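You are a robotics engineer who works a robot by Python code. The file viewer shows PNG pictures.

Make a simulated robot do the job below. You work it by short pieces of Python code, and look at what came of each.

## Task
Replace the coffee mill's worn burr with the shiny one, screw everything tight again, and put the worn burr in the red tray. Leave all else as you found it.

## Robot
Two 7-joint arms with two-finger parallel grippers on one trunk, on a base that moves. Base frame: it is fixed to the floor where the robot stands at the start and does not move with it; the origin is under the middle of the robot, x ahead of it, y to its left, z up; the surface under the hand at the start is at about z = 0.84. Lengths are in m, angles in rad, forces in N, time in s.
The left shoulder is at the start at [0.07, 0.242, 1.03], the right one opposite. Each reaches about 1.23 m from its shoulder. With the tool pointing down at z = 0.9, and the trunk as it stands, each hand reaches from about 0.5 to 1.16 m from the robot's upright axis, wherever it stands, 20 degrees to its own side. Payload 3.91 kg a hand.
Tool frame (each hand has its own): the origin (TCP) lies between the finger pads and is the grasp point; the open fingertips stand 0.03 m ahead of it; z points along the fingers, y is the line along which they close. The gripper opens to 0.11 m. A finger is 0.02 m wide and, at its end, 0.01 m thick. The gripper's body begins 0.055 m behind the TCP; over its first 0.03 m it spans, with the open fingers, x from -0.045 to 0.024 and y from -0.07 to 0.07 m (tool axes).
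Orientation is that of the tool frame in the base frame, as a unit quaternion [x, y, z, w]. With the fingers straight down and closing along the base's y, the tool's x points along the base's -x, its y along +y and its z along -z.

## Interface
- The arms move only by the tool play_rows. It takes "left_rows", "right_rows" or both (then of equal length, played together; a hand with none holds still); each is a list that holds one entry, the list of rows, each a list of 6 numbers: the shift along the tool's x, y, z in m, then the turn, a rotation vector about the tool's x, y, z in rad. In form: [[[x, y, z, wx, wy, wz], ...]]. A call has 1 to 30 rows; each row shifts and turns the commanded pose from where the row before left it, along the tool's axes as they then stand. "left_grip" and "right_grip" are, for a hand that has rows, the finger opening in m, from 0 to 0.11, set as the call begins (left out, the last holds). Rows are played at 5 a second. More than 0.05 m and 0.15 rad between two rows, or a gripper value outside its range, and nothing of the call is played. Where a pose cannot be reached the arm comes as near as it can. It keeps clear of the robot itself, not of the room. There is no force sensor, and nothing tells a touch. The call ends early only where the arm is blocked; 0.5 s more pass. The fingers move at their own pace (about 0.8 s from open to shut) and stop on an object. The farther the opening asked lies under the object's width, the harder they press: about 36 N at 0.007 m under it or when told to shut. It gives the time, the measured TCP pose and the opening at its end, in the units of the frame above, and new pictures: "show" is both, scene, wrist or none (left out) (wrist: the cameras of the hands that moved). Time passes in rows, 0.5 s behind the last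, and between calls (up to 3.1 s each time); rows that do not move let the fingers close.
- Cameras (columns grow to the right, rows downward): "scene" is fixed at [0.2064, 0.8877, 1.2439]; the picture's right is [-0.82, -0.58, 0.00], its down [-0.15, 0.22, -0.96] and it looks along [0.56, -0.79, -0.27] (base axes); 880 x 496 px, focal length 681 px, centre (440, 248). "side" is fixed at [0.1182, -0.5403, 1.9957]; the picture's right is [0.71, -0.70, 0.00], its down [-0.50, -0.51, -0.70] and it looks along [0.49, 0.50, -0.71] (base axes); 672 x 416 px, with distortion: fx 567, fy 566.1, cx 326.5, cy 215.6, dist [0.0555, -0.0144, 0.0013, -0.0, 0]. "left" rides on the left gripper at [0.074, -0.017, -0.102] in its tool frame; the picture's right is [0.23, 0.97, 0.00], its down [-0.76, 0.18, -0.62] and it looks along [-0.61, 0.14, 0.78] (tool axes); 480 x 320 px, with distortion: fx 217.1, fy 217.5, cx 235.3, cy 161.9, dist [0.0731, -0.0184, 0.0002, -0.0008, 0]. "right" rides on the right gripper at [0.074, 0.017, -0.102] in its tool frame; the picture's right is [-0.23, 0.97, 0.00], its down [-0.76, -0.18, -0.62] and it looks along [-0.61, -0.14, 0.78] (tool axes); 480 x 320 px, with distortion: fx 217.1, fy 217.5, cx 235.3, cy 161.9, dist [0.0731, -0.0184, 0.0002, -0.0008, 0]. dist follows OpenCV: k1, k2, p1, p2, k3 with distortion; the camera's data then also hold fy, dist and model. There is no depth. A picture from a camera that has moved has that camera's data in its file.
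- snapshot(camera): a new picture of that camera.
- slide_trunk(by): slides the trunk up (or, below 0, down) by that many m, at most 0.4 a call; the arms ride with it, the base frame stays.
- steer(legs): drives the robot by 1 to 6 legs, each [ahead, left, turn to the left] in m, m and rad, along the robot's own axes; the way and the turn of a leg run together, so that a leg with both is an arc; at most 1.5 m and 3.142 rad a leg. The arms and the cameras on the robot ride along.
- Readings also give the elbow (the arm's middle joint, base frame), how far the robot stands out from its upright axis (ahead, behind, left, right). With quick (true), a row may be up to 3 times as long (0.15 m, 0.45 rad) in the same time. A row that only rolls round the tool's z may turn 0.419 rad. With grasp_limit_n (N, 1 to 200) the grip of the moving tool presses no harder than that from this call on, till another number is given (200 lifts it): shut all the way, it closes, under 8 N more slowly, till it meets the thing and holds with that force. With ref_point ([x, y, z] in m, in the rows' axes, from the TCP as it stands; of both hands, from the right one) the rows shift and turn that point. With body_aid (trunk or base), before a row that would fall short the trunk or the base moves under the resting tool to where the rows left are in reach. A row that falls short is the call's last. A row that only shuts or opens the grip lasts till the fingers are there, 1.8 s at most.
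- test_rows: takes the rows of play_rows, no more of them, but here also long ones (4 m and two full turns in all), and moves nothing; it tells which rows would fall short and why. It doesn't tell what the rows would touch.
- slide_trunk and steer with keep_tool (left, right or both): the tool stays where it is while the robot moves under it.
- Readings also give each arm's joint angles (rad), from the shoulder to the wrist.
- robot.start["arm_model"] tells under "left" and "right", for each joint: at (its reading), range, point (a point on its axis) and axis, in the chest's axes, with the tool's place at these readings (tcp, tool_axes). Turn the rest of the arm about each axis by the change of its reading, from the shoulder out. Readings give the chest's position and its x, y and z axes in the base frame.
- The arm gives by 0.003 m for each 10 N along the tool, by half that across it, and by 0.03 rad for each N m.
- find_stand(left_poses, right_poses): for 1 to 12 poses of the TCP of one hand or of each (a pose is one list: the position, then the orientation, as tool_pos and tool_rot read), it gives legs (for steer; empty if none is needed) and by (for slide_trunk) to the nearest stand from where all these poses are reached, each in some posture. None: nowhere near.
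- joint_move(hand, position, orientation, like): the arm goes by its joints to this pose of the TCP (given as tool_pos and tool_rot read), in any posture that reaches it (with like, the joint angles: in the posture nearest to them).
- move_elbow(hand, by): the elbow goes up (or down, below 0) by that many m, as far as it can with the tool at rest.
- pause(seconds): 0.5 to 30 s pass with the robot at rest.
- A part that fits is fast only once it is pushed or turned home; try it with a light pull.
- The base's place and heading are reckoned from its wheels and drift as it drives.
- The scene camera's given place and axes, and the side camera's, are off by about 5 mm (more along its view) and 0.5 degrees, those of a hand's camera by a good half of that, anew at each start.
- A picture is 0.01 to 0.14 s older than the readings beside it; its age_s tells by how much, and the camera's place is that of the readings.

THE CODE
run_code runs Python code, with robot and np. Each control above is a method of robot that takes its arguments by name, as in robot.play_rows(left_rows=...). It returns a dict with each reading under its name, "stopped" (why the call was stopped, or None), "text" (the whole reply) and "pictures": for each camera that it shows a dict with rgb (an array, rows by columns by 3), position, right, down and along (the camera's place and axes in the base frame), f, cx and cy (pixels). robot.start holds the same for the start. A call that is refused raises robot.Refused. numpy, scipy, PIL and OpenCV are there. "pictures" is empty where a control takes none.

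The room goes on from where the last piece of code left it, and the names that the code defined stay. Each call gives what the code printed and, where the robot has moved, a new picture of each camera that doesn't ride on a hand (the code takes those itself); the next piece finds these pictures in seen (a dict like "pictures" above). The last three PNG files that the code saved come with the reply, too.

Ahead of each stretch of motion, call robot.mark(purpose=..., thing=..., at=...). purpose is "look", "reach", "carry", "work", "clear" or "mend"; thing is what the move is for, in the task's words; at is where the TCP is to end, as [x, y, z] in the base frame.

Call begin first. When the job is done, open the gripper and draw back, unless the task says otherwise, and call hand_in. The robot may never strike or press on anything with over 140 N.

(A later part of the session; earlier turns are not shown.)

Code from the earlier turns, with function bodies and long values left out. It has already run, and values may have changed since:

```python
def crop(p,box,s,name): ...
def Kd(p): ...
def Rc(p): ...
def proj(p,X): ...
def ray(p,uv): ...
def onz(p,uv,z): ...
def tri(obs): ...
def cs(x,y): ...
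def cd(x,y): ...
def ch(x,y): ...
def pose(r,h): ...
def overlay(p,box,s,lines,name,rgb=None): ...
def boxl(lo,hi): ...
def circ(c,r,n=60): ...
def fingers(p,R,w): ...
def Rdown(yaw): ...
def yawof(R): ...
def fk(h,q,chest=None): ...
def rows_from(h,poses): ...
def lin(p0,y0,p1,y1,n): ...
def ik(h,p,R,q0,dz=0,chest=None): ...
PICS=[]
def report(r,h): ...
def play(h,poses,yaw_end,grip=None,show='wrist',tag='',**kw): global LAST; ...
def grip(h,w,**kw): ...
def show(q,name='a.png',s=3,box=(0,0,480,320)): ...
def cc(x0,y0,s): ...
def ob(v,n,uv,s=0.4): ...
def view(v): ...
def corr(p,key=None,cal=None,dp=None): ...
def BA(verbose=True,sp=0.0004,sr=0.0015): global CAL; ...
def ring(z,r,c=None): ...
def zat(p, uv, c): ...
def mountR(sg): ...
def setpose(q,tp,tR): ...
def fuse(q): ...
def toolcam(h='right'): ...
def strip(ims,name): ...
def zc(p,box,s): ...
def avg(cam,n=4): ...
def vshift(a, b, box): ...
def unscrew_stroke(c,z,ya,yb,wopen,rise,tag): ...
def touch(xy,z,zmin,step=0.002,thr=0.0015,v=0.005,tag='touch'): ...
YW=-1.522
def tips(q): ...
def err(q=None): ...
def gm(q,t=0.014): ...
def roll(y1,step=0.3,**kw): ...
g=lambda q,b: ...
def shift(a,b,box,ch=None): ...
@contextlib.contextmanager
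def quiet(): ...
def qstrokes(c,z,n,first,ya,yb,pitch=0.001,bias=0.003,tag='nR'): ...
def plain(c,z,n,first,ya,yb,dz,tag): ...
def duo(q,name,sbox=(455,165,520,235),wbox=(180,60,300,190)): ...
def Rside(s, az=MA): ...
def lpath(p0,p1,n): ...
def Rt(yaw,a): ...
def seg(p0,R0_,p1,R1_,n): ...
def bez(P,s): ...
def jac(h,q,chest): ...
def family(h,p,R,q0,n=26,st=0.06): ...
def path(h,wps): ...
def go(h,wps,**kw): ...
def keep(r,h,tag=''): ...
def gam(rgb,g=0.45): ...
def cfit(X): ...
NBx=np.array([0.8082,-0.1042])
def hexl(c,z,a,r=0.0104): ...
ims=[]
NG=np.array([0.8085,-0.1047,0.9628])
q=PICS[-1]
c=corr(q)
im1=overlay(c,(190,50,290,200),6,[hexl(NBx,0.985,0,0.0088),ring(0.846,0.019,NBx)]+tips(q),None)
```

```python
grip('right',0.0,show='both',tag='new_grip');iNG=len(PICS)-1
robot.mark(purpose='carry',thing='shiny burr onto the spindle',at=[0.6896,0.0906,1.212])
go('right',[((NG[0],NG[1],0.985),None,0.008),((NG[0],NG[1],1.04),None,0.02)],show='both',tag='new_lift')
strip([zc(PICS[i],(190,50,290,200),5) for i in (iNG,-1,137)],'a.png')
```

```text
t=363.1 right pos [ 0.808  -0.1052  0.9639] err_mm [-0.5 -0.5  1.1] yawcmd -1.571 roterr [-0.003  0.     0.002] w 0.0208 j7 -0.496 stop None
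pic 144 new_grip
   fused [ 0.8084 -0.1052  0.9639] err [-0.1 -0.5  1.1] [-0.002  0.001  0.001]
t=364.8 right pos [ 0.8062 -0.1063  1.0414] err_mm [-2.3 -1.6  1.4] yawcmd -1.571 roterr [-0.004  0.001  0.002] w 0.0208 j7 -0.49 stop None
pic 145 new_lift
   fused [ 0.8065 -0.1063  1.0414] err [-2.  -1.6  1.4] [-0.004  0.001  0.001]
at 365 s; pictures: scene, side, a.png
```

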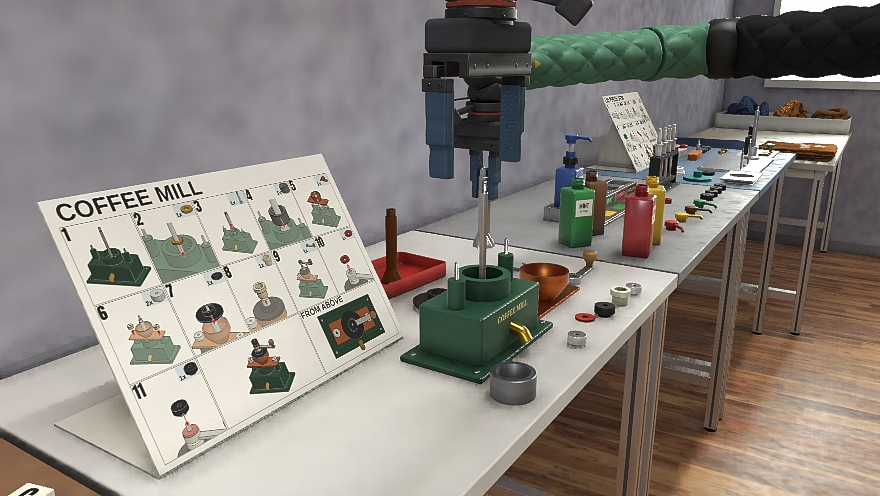

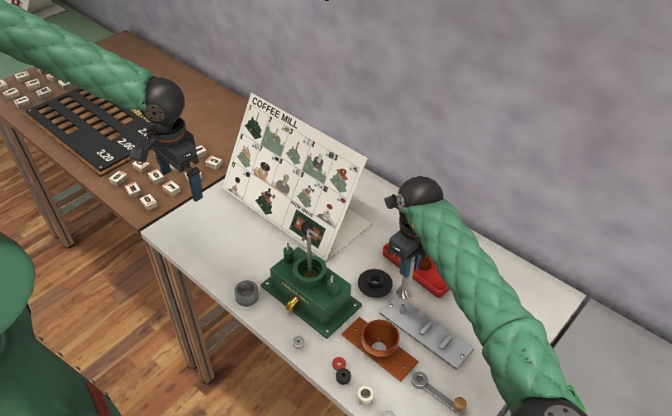

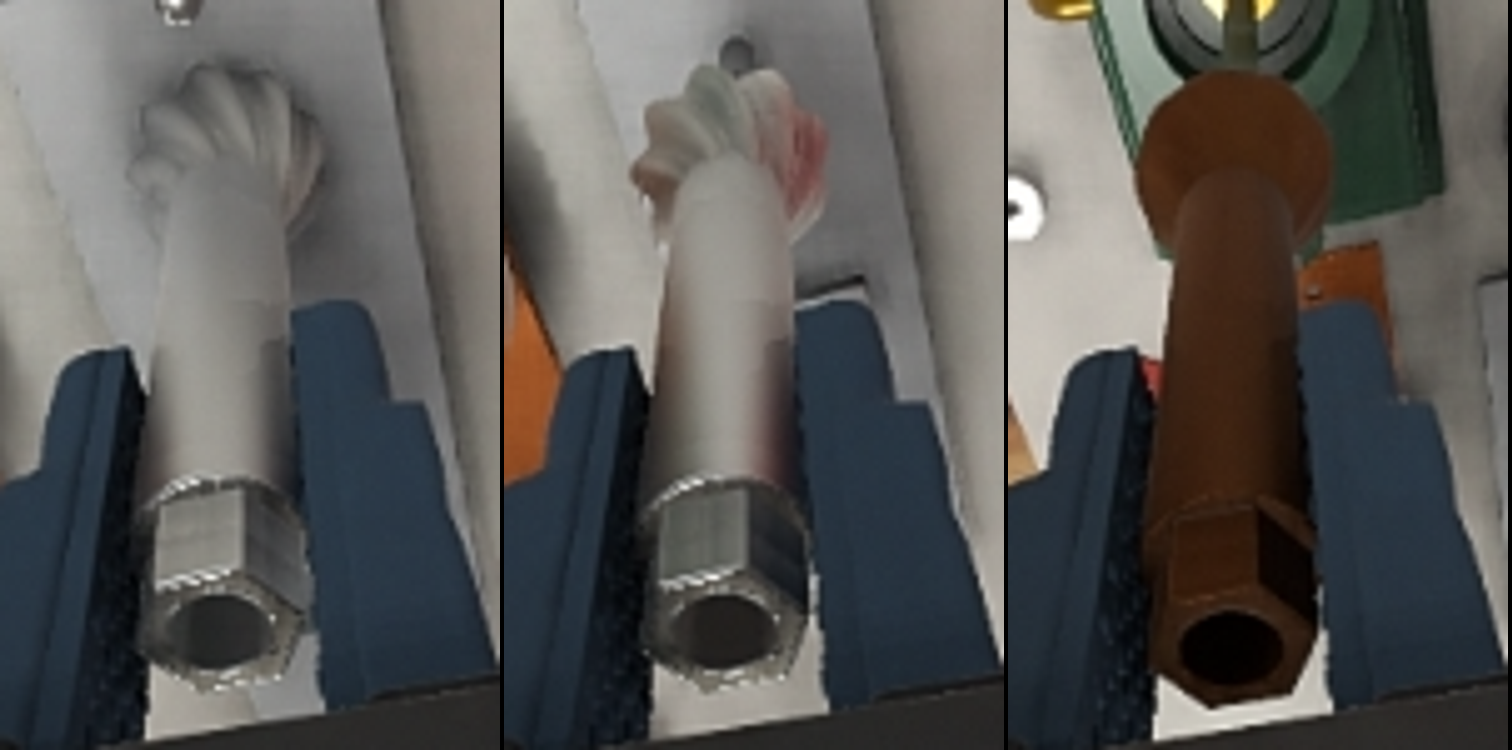

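```python
go('right',[((0.785,-0.065,1.135),-1.555),((0.735,0.015,1.208),-1.535),((0.70,0.072,1.215),YW),((0.6893,0.0900,1.204),YW,0.012)],show='both',tag='new_hover')
q=PICS[-1]
sa=avg('scene',6);da=avg('side',6)
strip([zc(q,(190,30,290,180),5),zc(PICS[137],(190,30,290,180),5)],'a.png')
strip([zc(sa,(455,120,515,210),9),zc(PICS[137]['scene'],(455,120,515,210),9)],'b.png')
crop(da,(285,190,345,270),11,'c.png')
```

```text
t=367.6 right pos [0.6882 0.0918 1.2054] err_mm [-1.1  1.8  1.4] yawcmd -1.522 roterr [-0.001  0.001  0.001] w 0.0208 j7 -0.166 stop None
pic 146 new_hover
   fused [0.6885 0.0919 1.2051] err [-0.8  1.9  1.1] [-0.001  0.002  0.001]
at 368 s; pictures: scene, side, a.png, b.png, c.png
```

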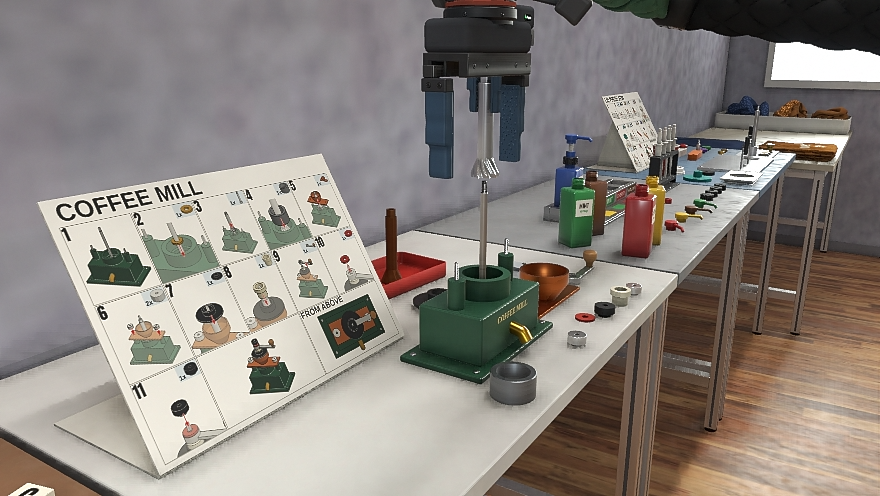

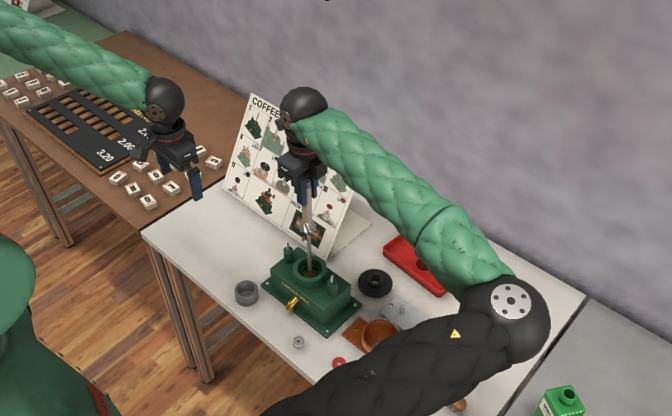

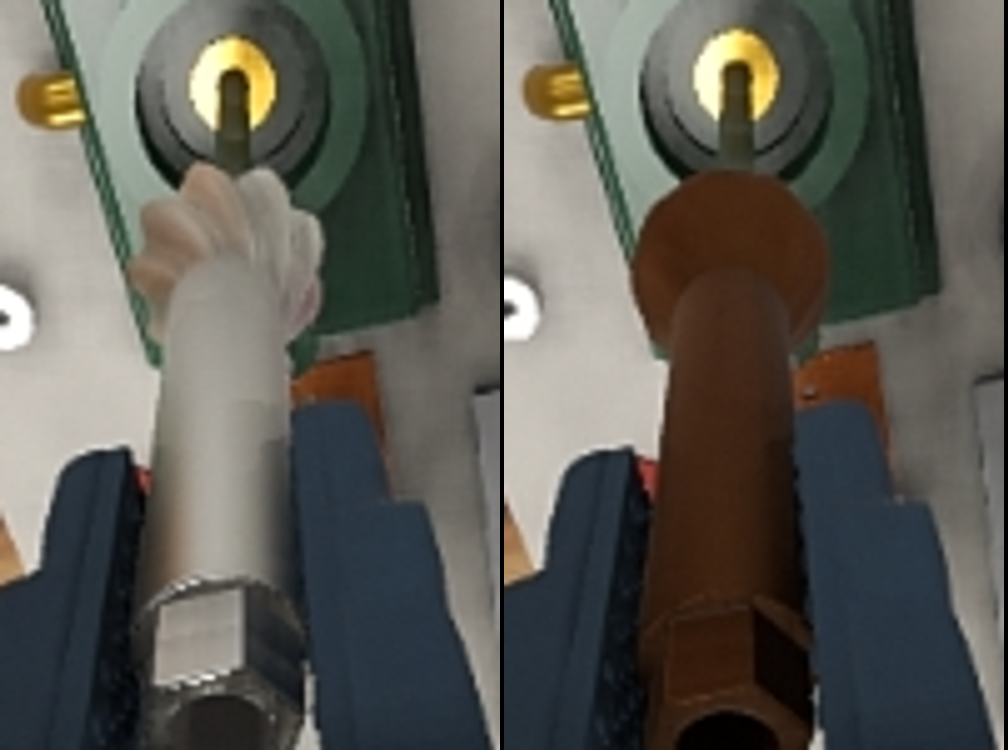

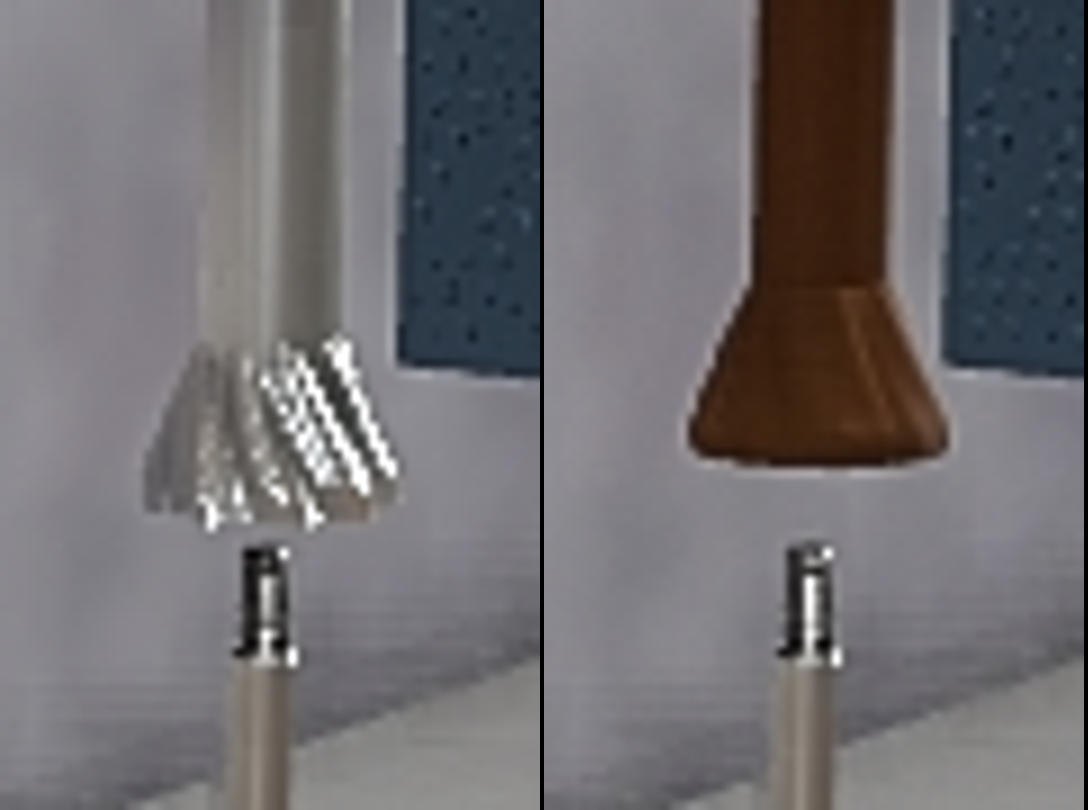

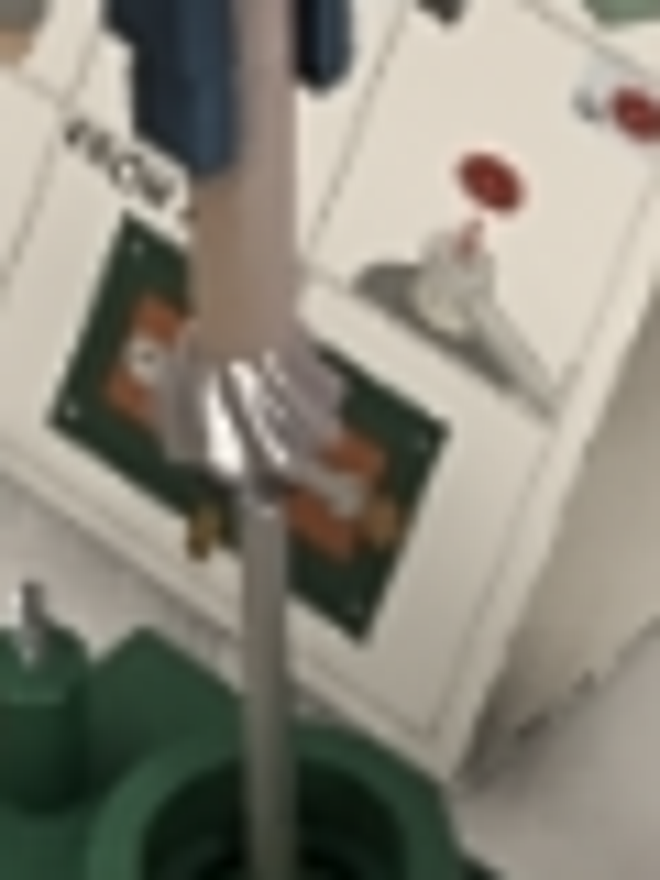

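```python
robot.mark(purpose='carry',thing='shiny burr onto the spindle',at=[0.6893,0.0895,1.037])
go('right',[((0.6896,0.0885,1.2005),None,0.004)],show='both',tag='new_tip')
print(PICS[-1]['tp'])
```

```text
t=368.1 right pos [0.6906 0.0889 1.2006] err_mm [1.  0.4 0.1] yawcmd -1.522 roterr [-0.003  0.003  0.001] w 0.0208 j7 -0.168 stop None
pic 147 new_tip
   fused [0.6903 0.089  1.2014] err [0.7 0.5 0.9] [-0.002  0.002 -0.001]
[0.6903 0.089  1.2014]
at 368 s; pictures: scene, side
```

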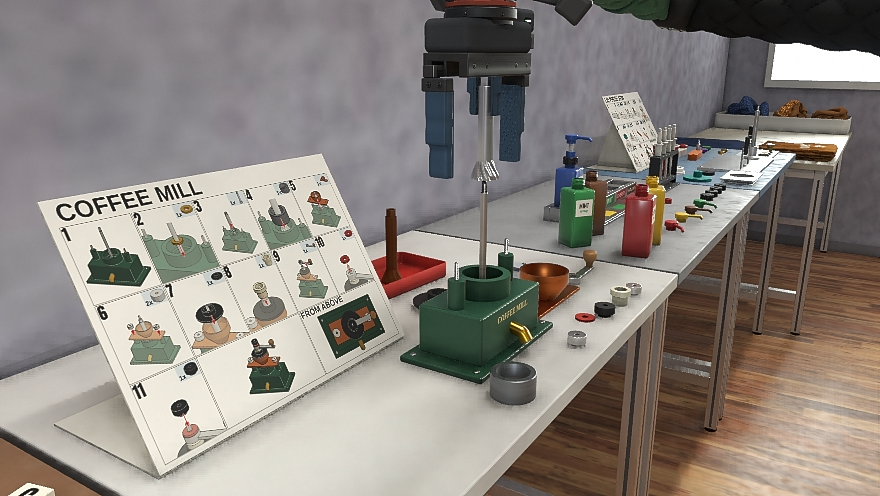

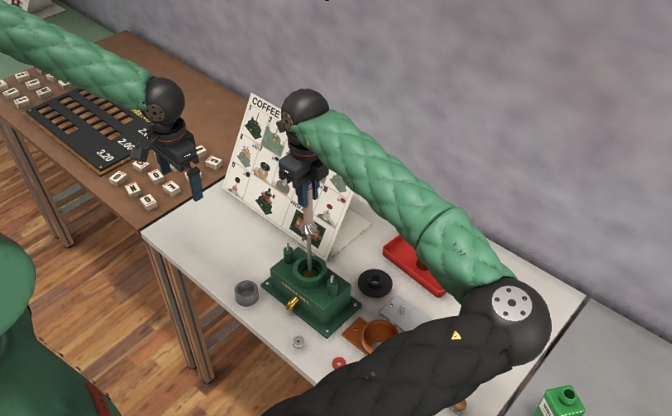

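```python
XB=(0.6887,0.0890)
go('right',[((*XB,1.1985),None,0.004),((*XB,1.191),None,0.004)],show='both',tag='new_in1')
if err()[2]<0.0022:
    go('right',[((*XB,1.181),None,0.005),((*XB,1.171),None,0.004)],show='both',tag='new_in2')
strip([zc(PICS[i],(190,30,290,180),5) for i in (146,-2,-1)],'a.png')
```

```text
t=369.0 right pos [0.6885 0.0901 1.1921] err_mm [-0.2  1.1  1.1] yawcmd -1.522 roterr [-0.001  0.001  0.001] w 0.0208 j7 -0.162 stop None
pic 148 new_in1
   fused [0.688  0.0902 1.1916] err [-0.7  1.2  0.6] [-0.002  0.002 -0.001]
t=370.2 right pos [0.6882 0.0891 1.1826] err_mm [-0.5  0.1 11.6] yawcmd -1.522 roterr [ 0.003 -0.003 -0.001] w 0.0208 j7 -0.166 stop None
pic 149 new_in2
   fused [0.6881 0.0891 1.1831] err [-0.6  0.1 12.1] [ 0.004 -0.004 -0.001]
at 370 s; pictures: scene, side, a.png
```

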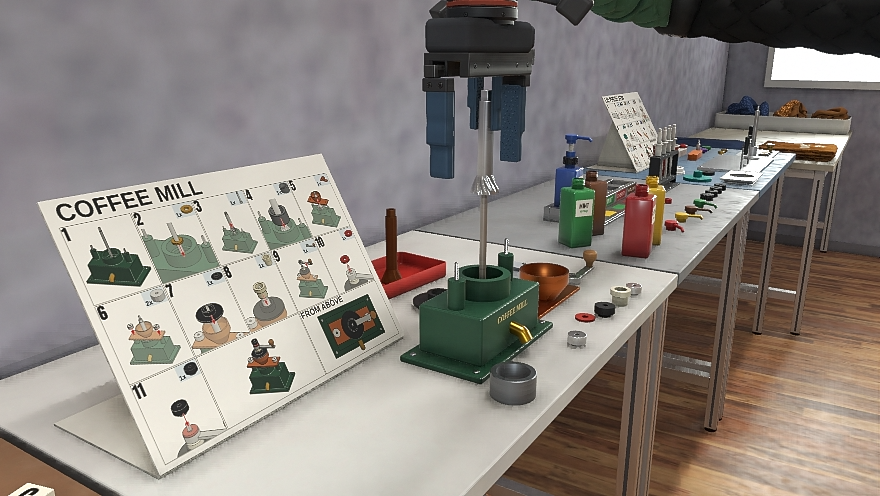

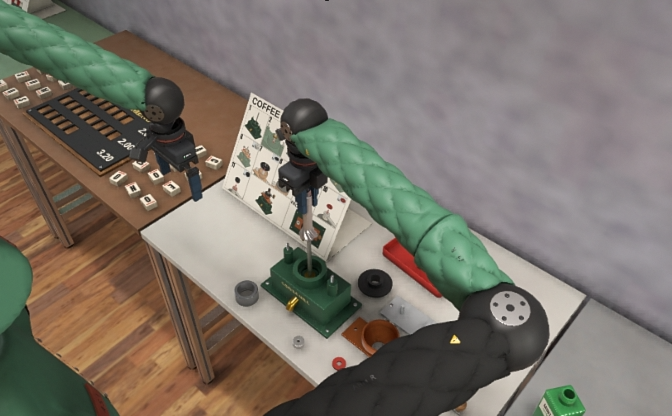

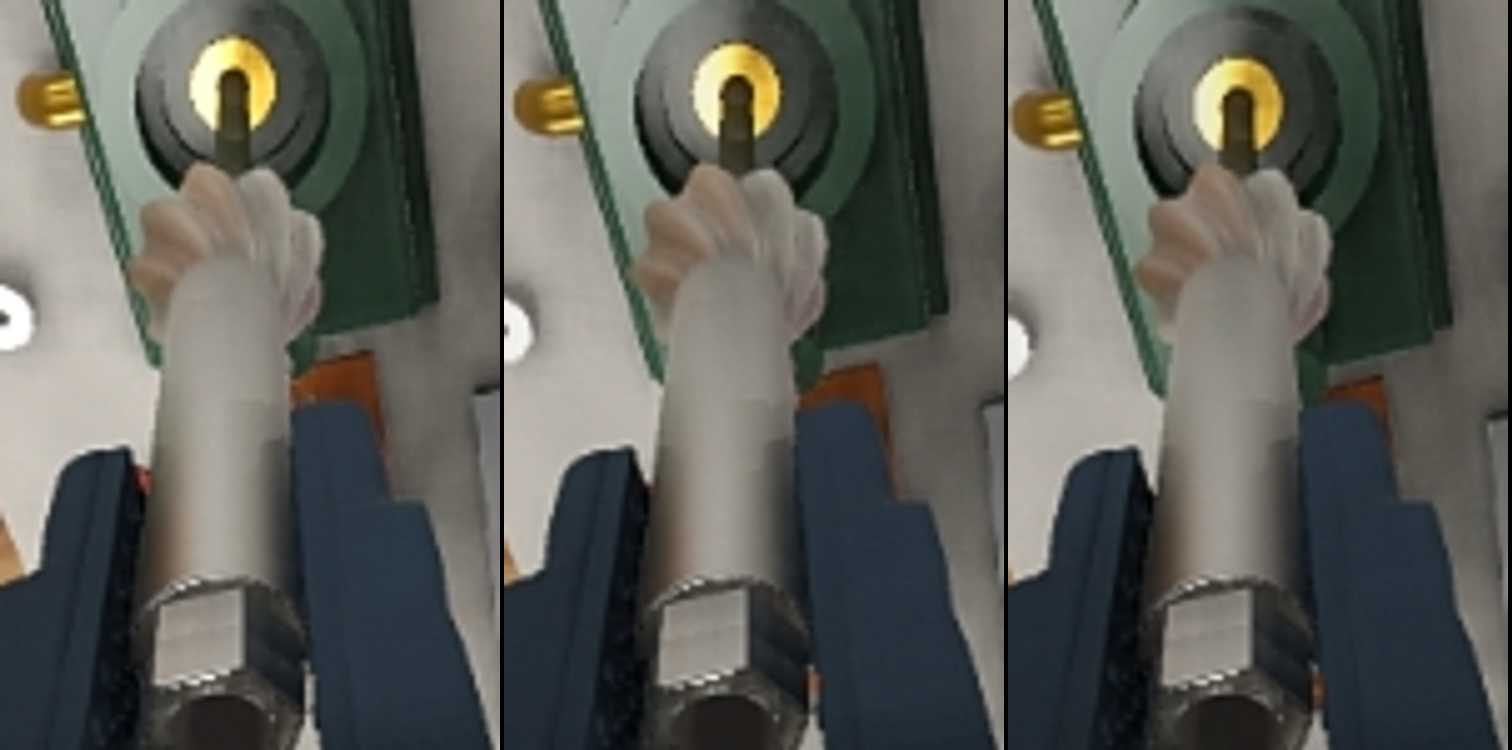

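```python
robot.mark(purpose='mend',thing='shiny burr caught on the spindle step',at=[0.6887,0.089,1.184])
go('right',[((*XB,1.1835),None,0.008)],show='both',tag='new_ease')
sa=avg('scene',8);ra=avg('right',8);da=avg('side',8)
strip([zc(sa,(465,120,505,240),8),zc(PICS[136]['scene'],(465,120,505,240),8),zc(PICS[149]['scene'],(465,120,505,240),8)],'b.png')
strip([zc(ra,(210,35,265,110),12),zc(PICS[136],(210,35,265,110),12)],'a.png')
```

```text
t=371.2 right pos [0.6887 0.0887 1.1831] err_mm [ 0.  -0.3 -0.4] yawcmd -1.522 roterr [-0.004  0.001 -0.001] w 0.0208 j7 -0.162 stop None
pic 150 new_ease
   fused [0.6885 0.0893 1.184 ] err [-0.2  0.3  0.5] [-0.003  0.001 -0.001]
at 371 s; pictures: scene, side, b.png, a.png
```

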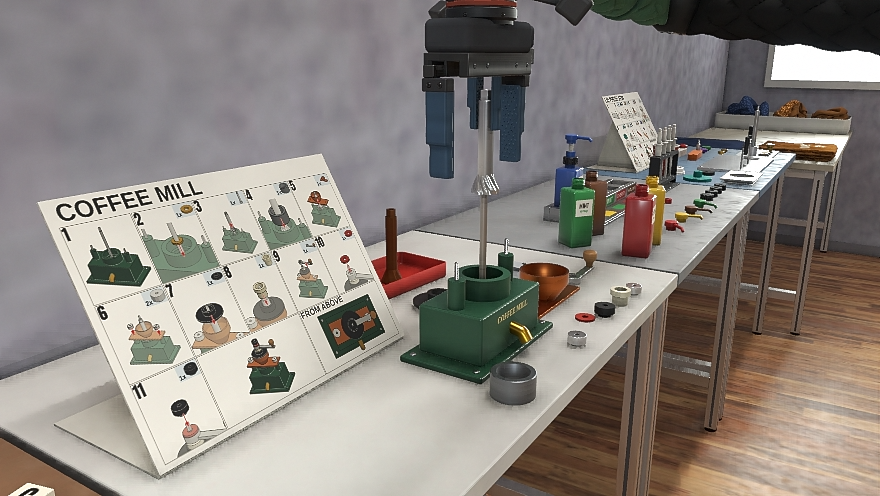

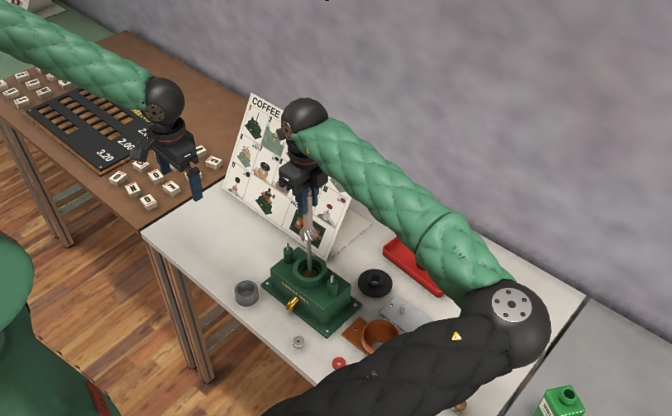

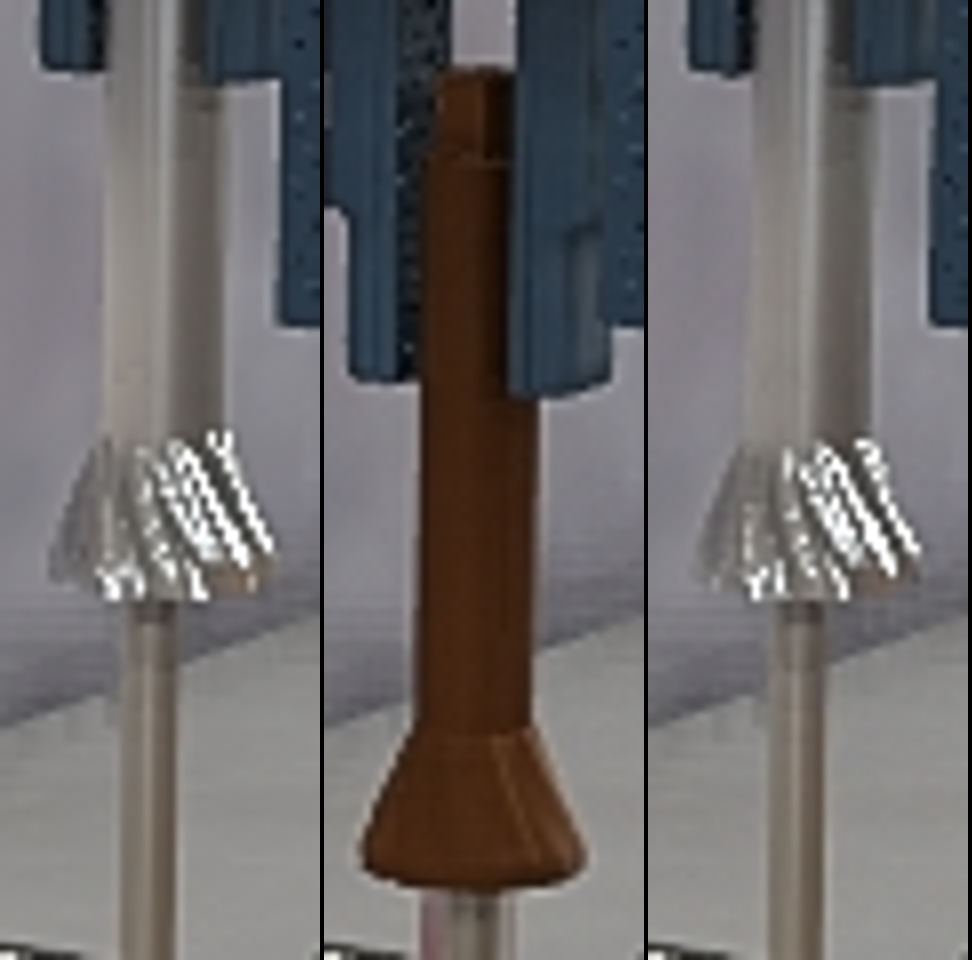

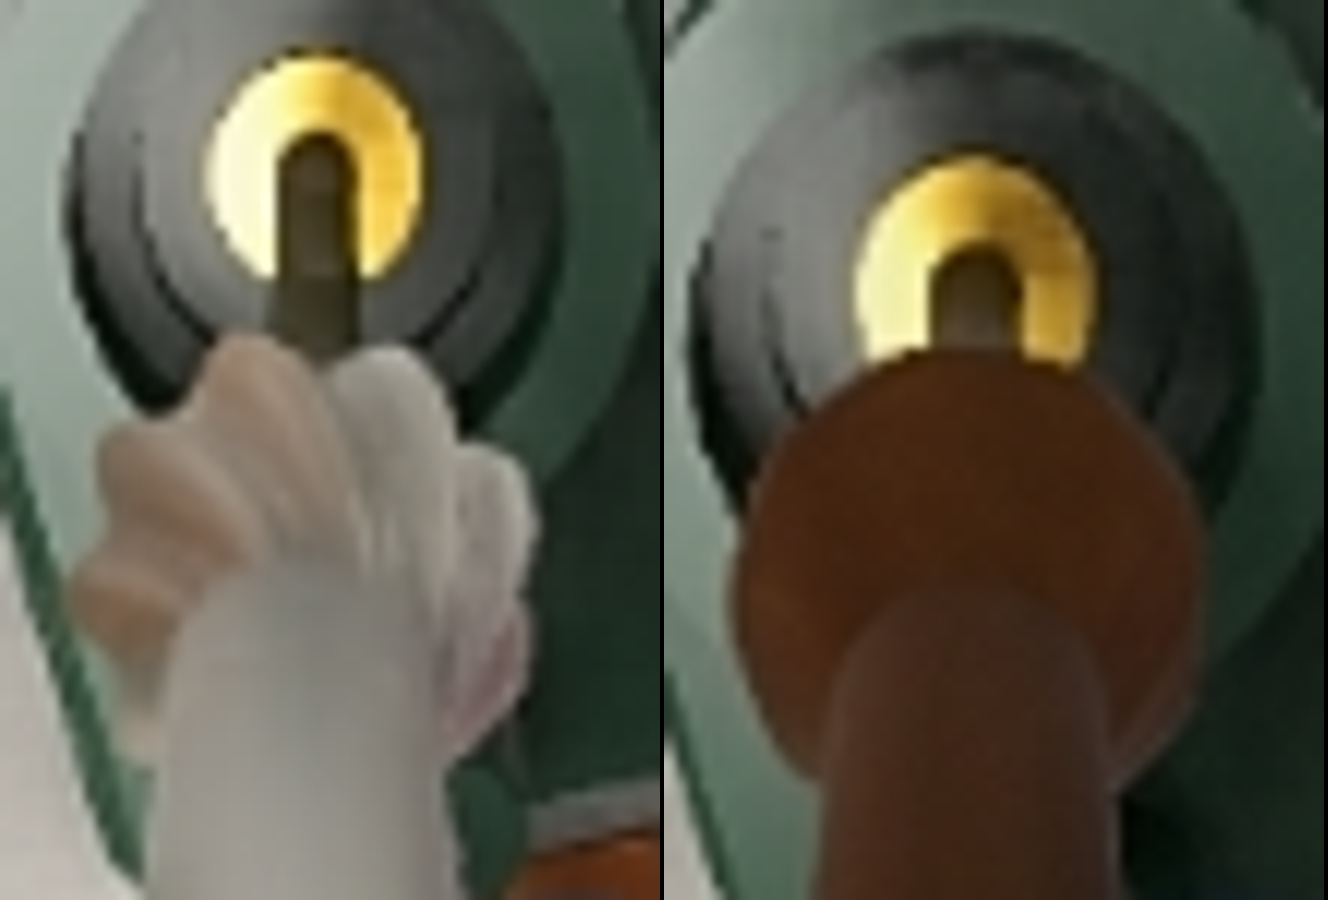

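```python
XB=(0.6894,0.0904)
go('right',[((*XB,1.1835),None,0.004),((*XB,1.178),None,0.003)],show='both',tag='new_in3')
sa=avg('scene',6)
strip([zc(sa,(465,120,505,240),8),zc(PICS[136]['scene'],(465,120,505,240),8)],'b.png')
```

```text
t=372.0 right pos [0.6885 0.0906 1.1827] err_mm [-0.9  0.2  4.7] yawcmd -1.522 roterr [ 0.    -0.003 -0.001] w 0.0208 j7 -0.162 stop None
pic 151 new_in3
   fused [0.6886 0.0905 1.1833] err [-0.8  0.1  5.3] [-0.    -0.004 -0.001]
at 372 s; pictures: scene, side, b.png
```

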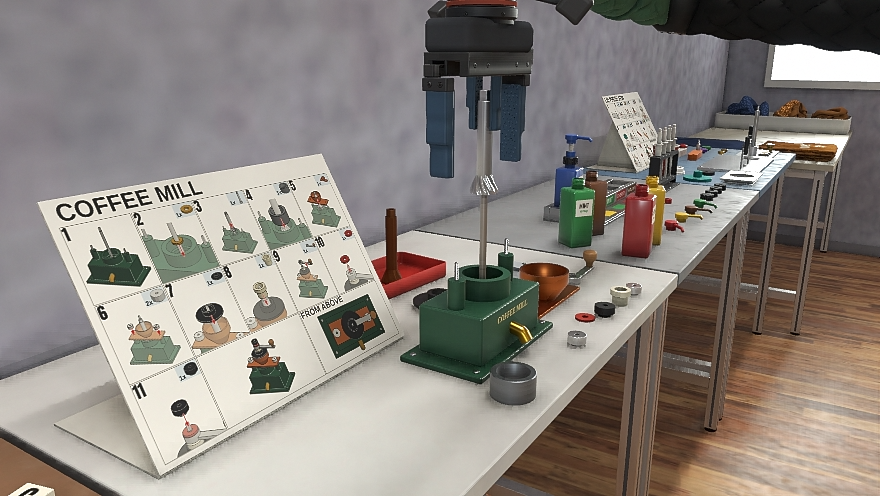

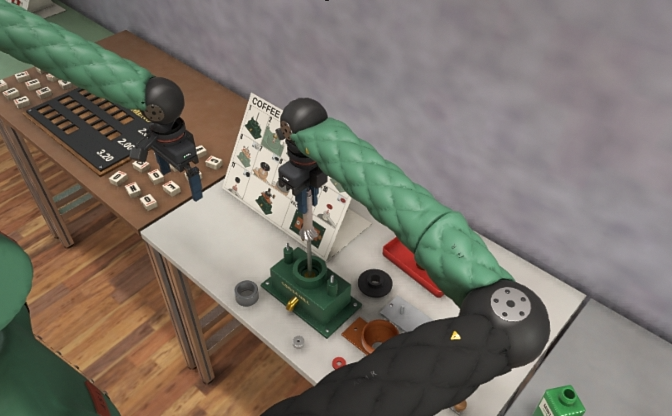

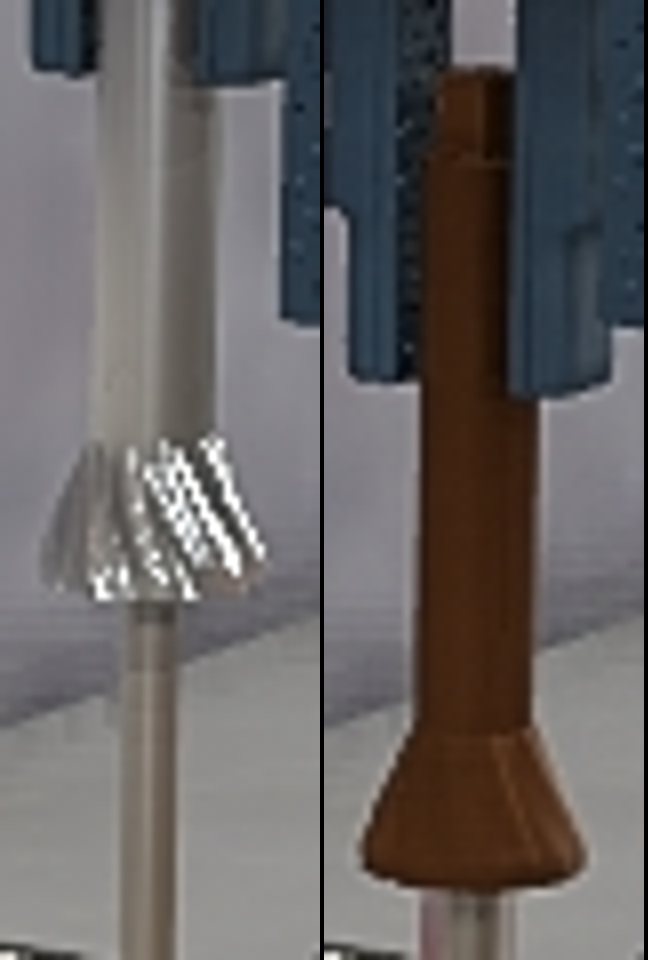

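```python
ra=avg('right',10);da=avg('side',10)
strip([zc(ra,(210,35,265,110),12),zc(PICS[136],(210,35,265,110),12)],'a.png')
crop(da,(290,205,330,275),14,'c.png')
def edges(rgb,y0,y1,x0,x1):
    g=rgb[y0:y1,x0:x1].astype(float).mean(0)
    return np.round(g).astype(int)
for y in (48,52,55,58,60): print(y,edges(ra['rgb'],y,y+1,229,244)[:,0])
```

```text
48 [249 249 250 238  93  56  59  55  86 158 205 212 220 223 202]
52 [249 250 249  80  68  69  65  61  55 113 227 236 240 239 229]
55 [249 249 249  80  80  78  73  69  60 108 223 238 239 214 111]
58 [150 246 249  84  65  64  61  60  55  81 194 221 126  70  69]
60 [121 123 107  65  64  62  60  57  50  52  83  85  76  74  71]
at 372 s; pictures: a.png, c.png
```

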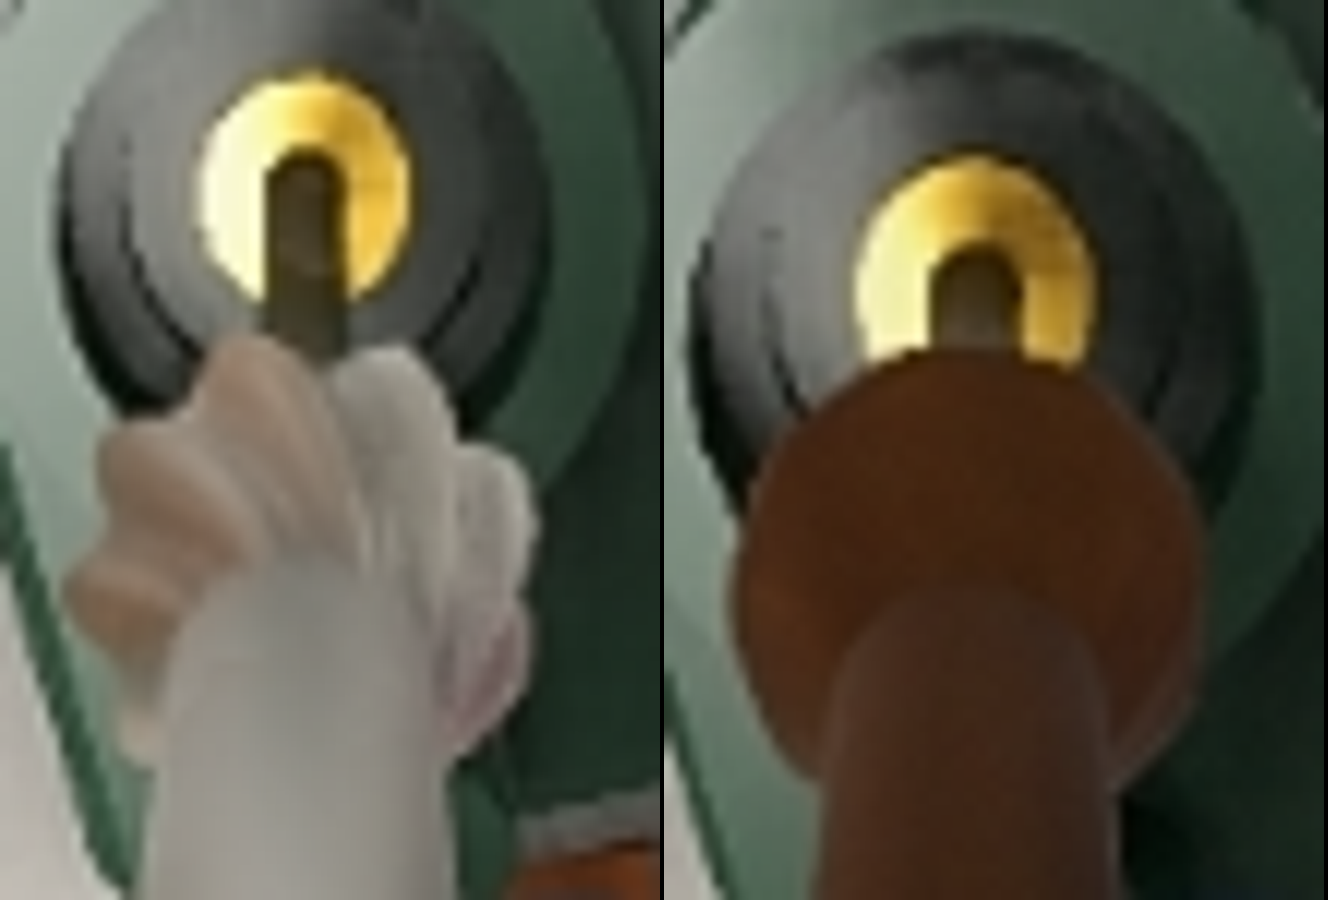

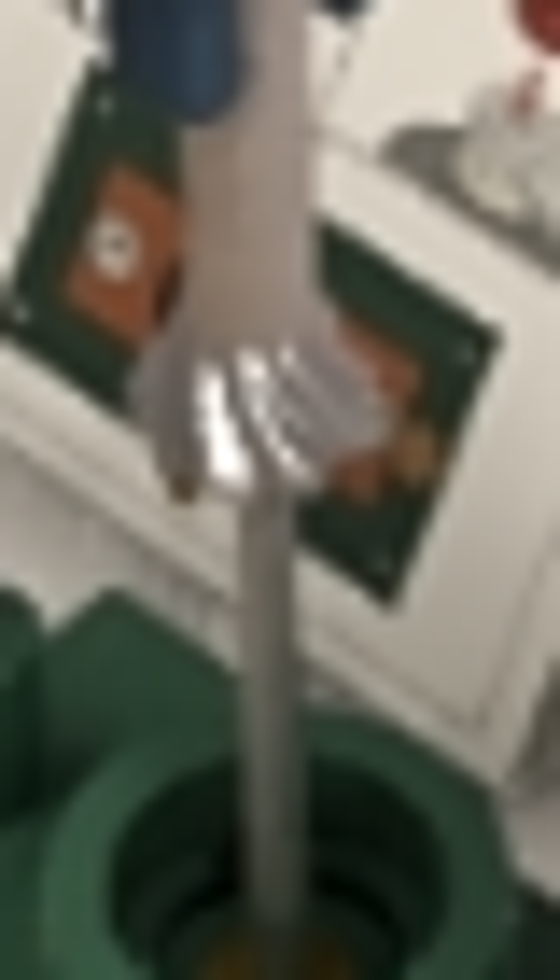

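```python
uV=np.array([0.58,-0.82]);uL=np.array([0.82,0.58])
c0=np.array(XB)
wps=[((*c0,1.1808),None)]
for k,(a,l) in enumerate([(0.4,0.3),(0.8,-0.3),(1.2,0.3),(1.6,-0.3),(1.9,0.0)]):
    wps.append(((*(c0+uV*a/1000+uL*l/1000),1.1803),None))
go('right',wps,show='both',tag='new_in4')
sa=avg('scene',6)
strip([zc(sa,(465,120,505,240),8),zc(PICS[151]['scene'],(465,120,505,240),8)],'b.png')
```

```text
t=373.7 right pos [0.6901 0.0886 1.1795] err_mm [-0.4 -0.2 -0.8] yawcmd -1.522 roterr [-0.     0.006  0.002] w 0.0208 j7 -0.169 stop None
pic 152 new_in4
   fused [0.6907 0.089  1.1799] err [ 0.2  0.1 -0.4] [0.001 0.007 0.   ]
at 374 s; pictures: scene, side, b.png
```

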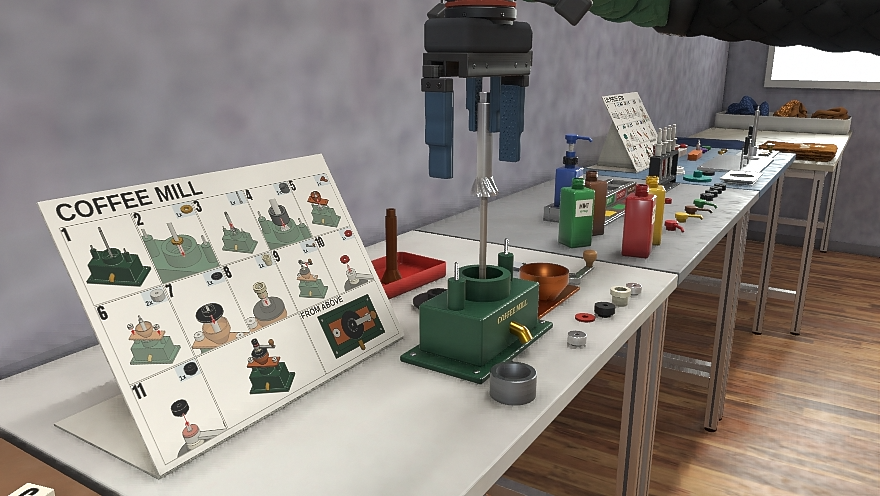

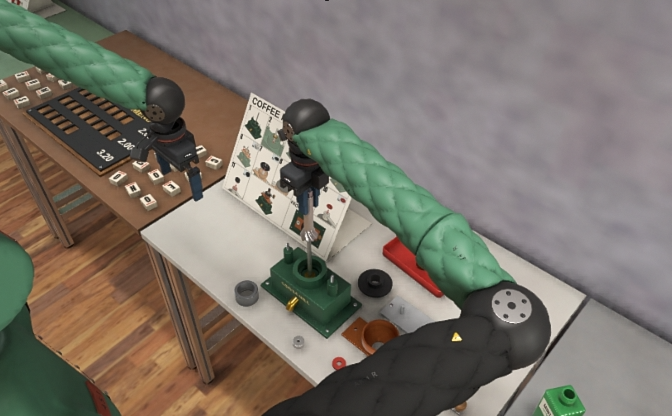

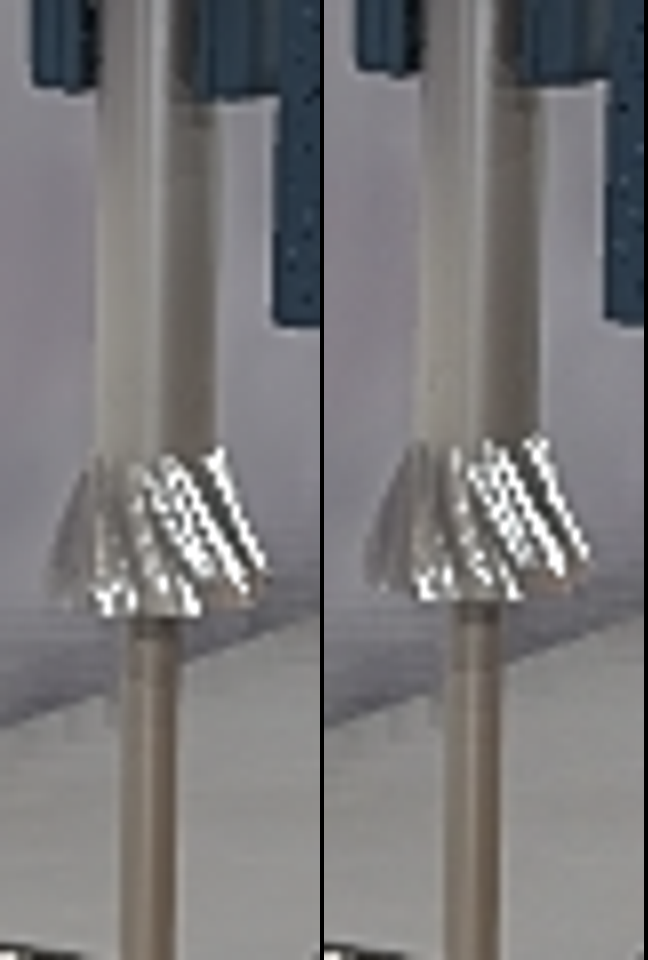

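```python
robot.mark(purpose='carry',thing='shiny burr onto the spindle',at=[0.6893,0.0898,1.037])
XB=(0.6894,0.0897)
go('right',[((*XB,1.168),None,0.005)],show='both',tag='new_in5')
if err()[2]<0.0025:
    go('right',[((*XB,1.12),None,0.01)],show='both',tag='new_in6')
if err()[2]<0.003:
    go('right',[((*XB,1.055),None,0.012),((*XB,1.043),None,0.005)],show='both',tag='new_in7')
strip([zc(PICS[i],(190,30,290,200),5) for i in (-1,135)],'a.png')
```

```text
t=374.5 right pos [0.6885 0.0894 1.1682] err_mm [-0.9 -0.3  0.2] yawcmd -1.522 roterr [-0.003  0.003  0.001] w 0.0208 j7 -0.162 stop None
pic 153 new_in5
   fused [0.6894 0.0896 1.1682] err [-0.  -0.1  0.2] [-0.002  0.002 -0.   ]
t=376.0 right pos [0.6879 0.09   1.1202] err_mm [-1.5  0.3  0.2] yawcmd -1.522 roterr [-0.006 -0.003  0.001] w 0.0208 j7 -0.154 stop None
pic 154 new_in6
   fused [0.6883 0.0902 1.1205] err [-1.1  0.5  0.5] [-0.005 -0.001 -0.   ]
t=378.1 right pos [0.6892 0.09   1.0442] err_mm [-0.2  0.3  1.2] yawcmd -1.522 roterr [-0.001  0.001 -0.004] w 0.0208 j7 -0.155 stop None
pic 155 new_in7
   fused [0.689  0.0902 1.0442] err [-0.4  0.5  1.2] [-0.001  0.002 -0.002]
at 378 s; pictures: scene, side, a.png
```

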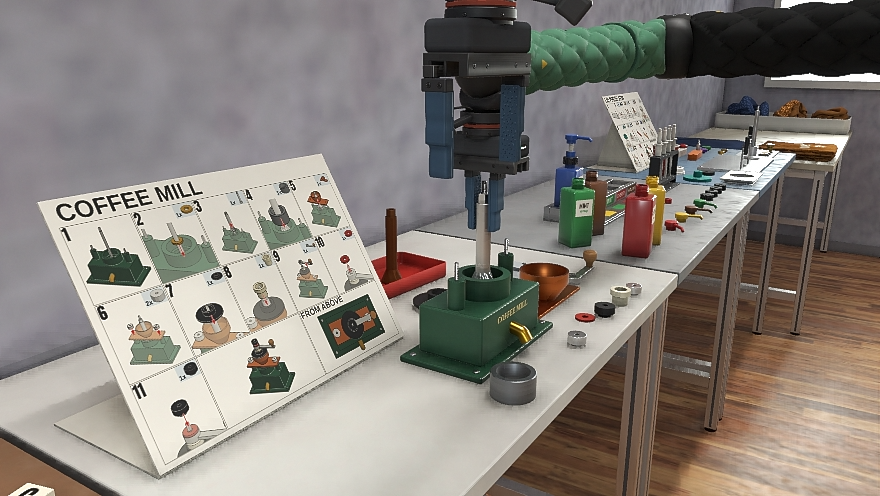

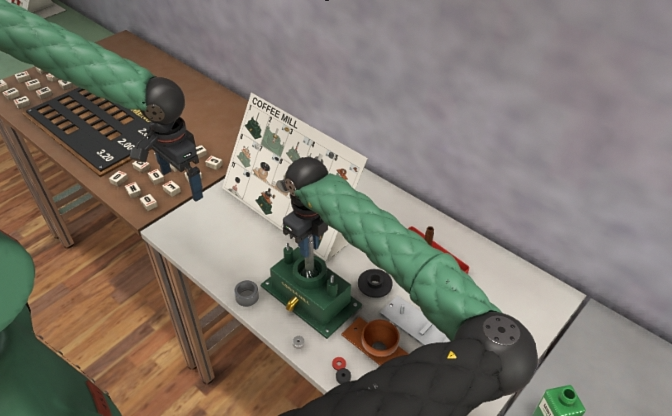

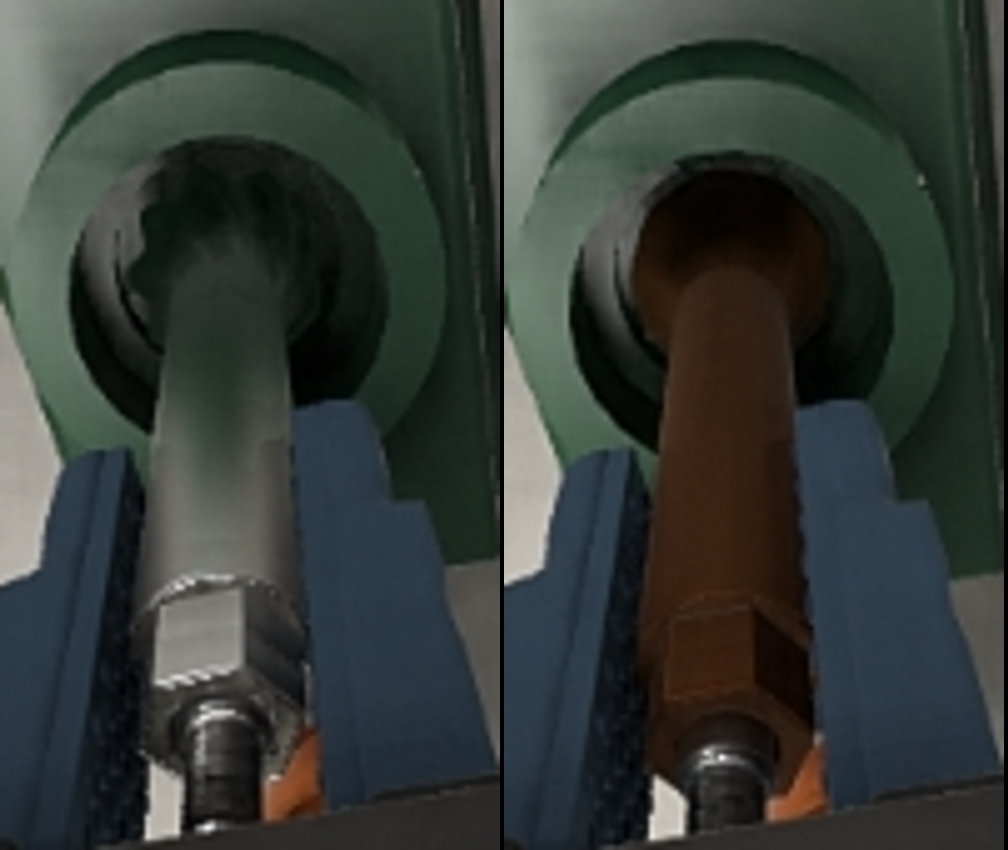

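```python
robot.mark(purpose='work',thing='press the shiny burr home',at=[0.6893,0.0898,1.036])
go('right',[((*XB,1.0355),None,0.004)],show='both',tag='new_seat')
strip([zc(PICS[i],(190,30,290,200),5) for i in (-1,135)],'a.png')
strip([zc(PICS[i]['scene'],(460,170,510,290),8) for i in (-1,135)],'b.png')
```

```text
t=378.7 right pos [0.6897 0.0903 1.039 ] err_mm [0.3 0.6 3.5] yawcmd -1.522 roterr [-0.001  0.001 -0.004] w 0.0208 j7 -0.157 stop None
pic 156 new_seat
   fused [0.689  0.0893 1.0396] err [-0.4 -0.4  4.1] [-0.001  0.002 -0.002]
at 379 s; pictures: scene, side, a.png, b.png
```

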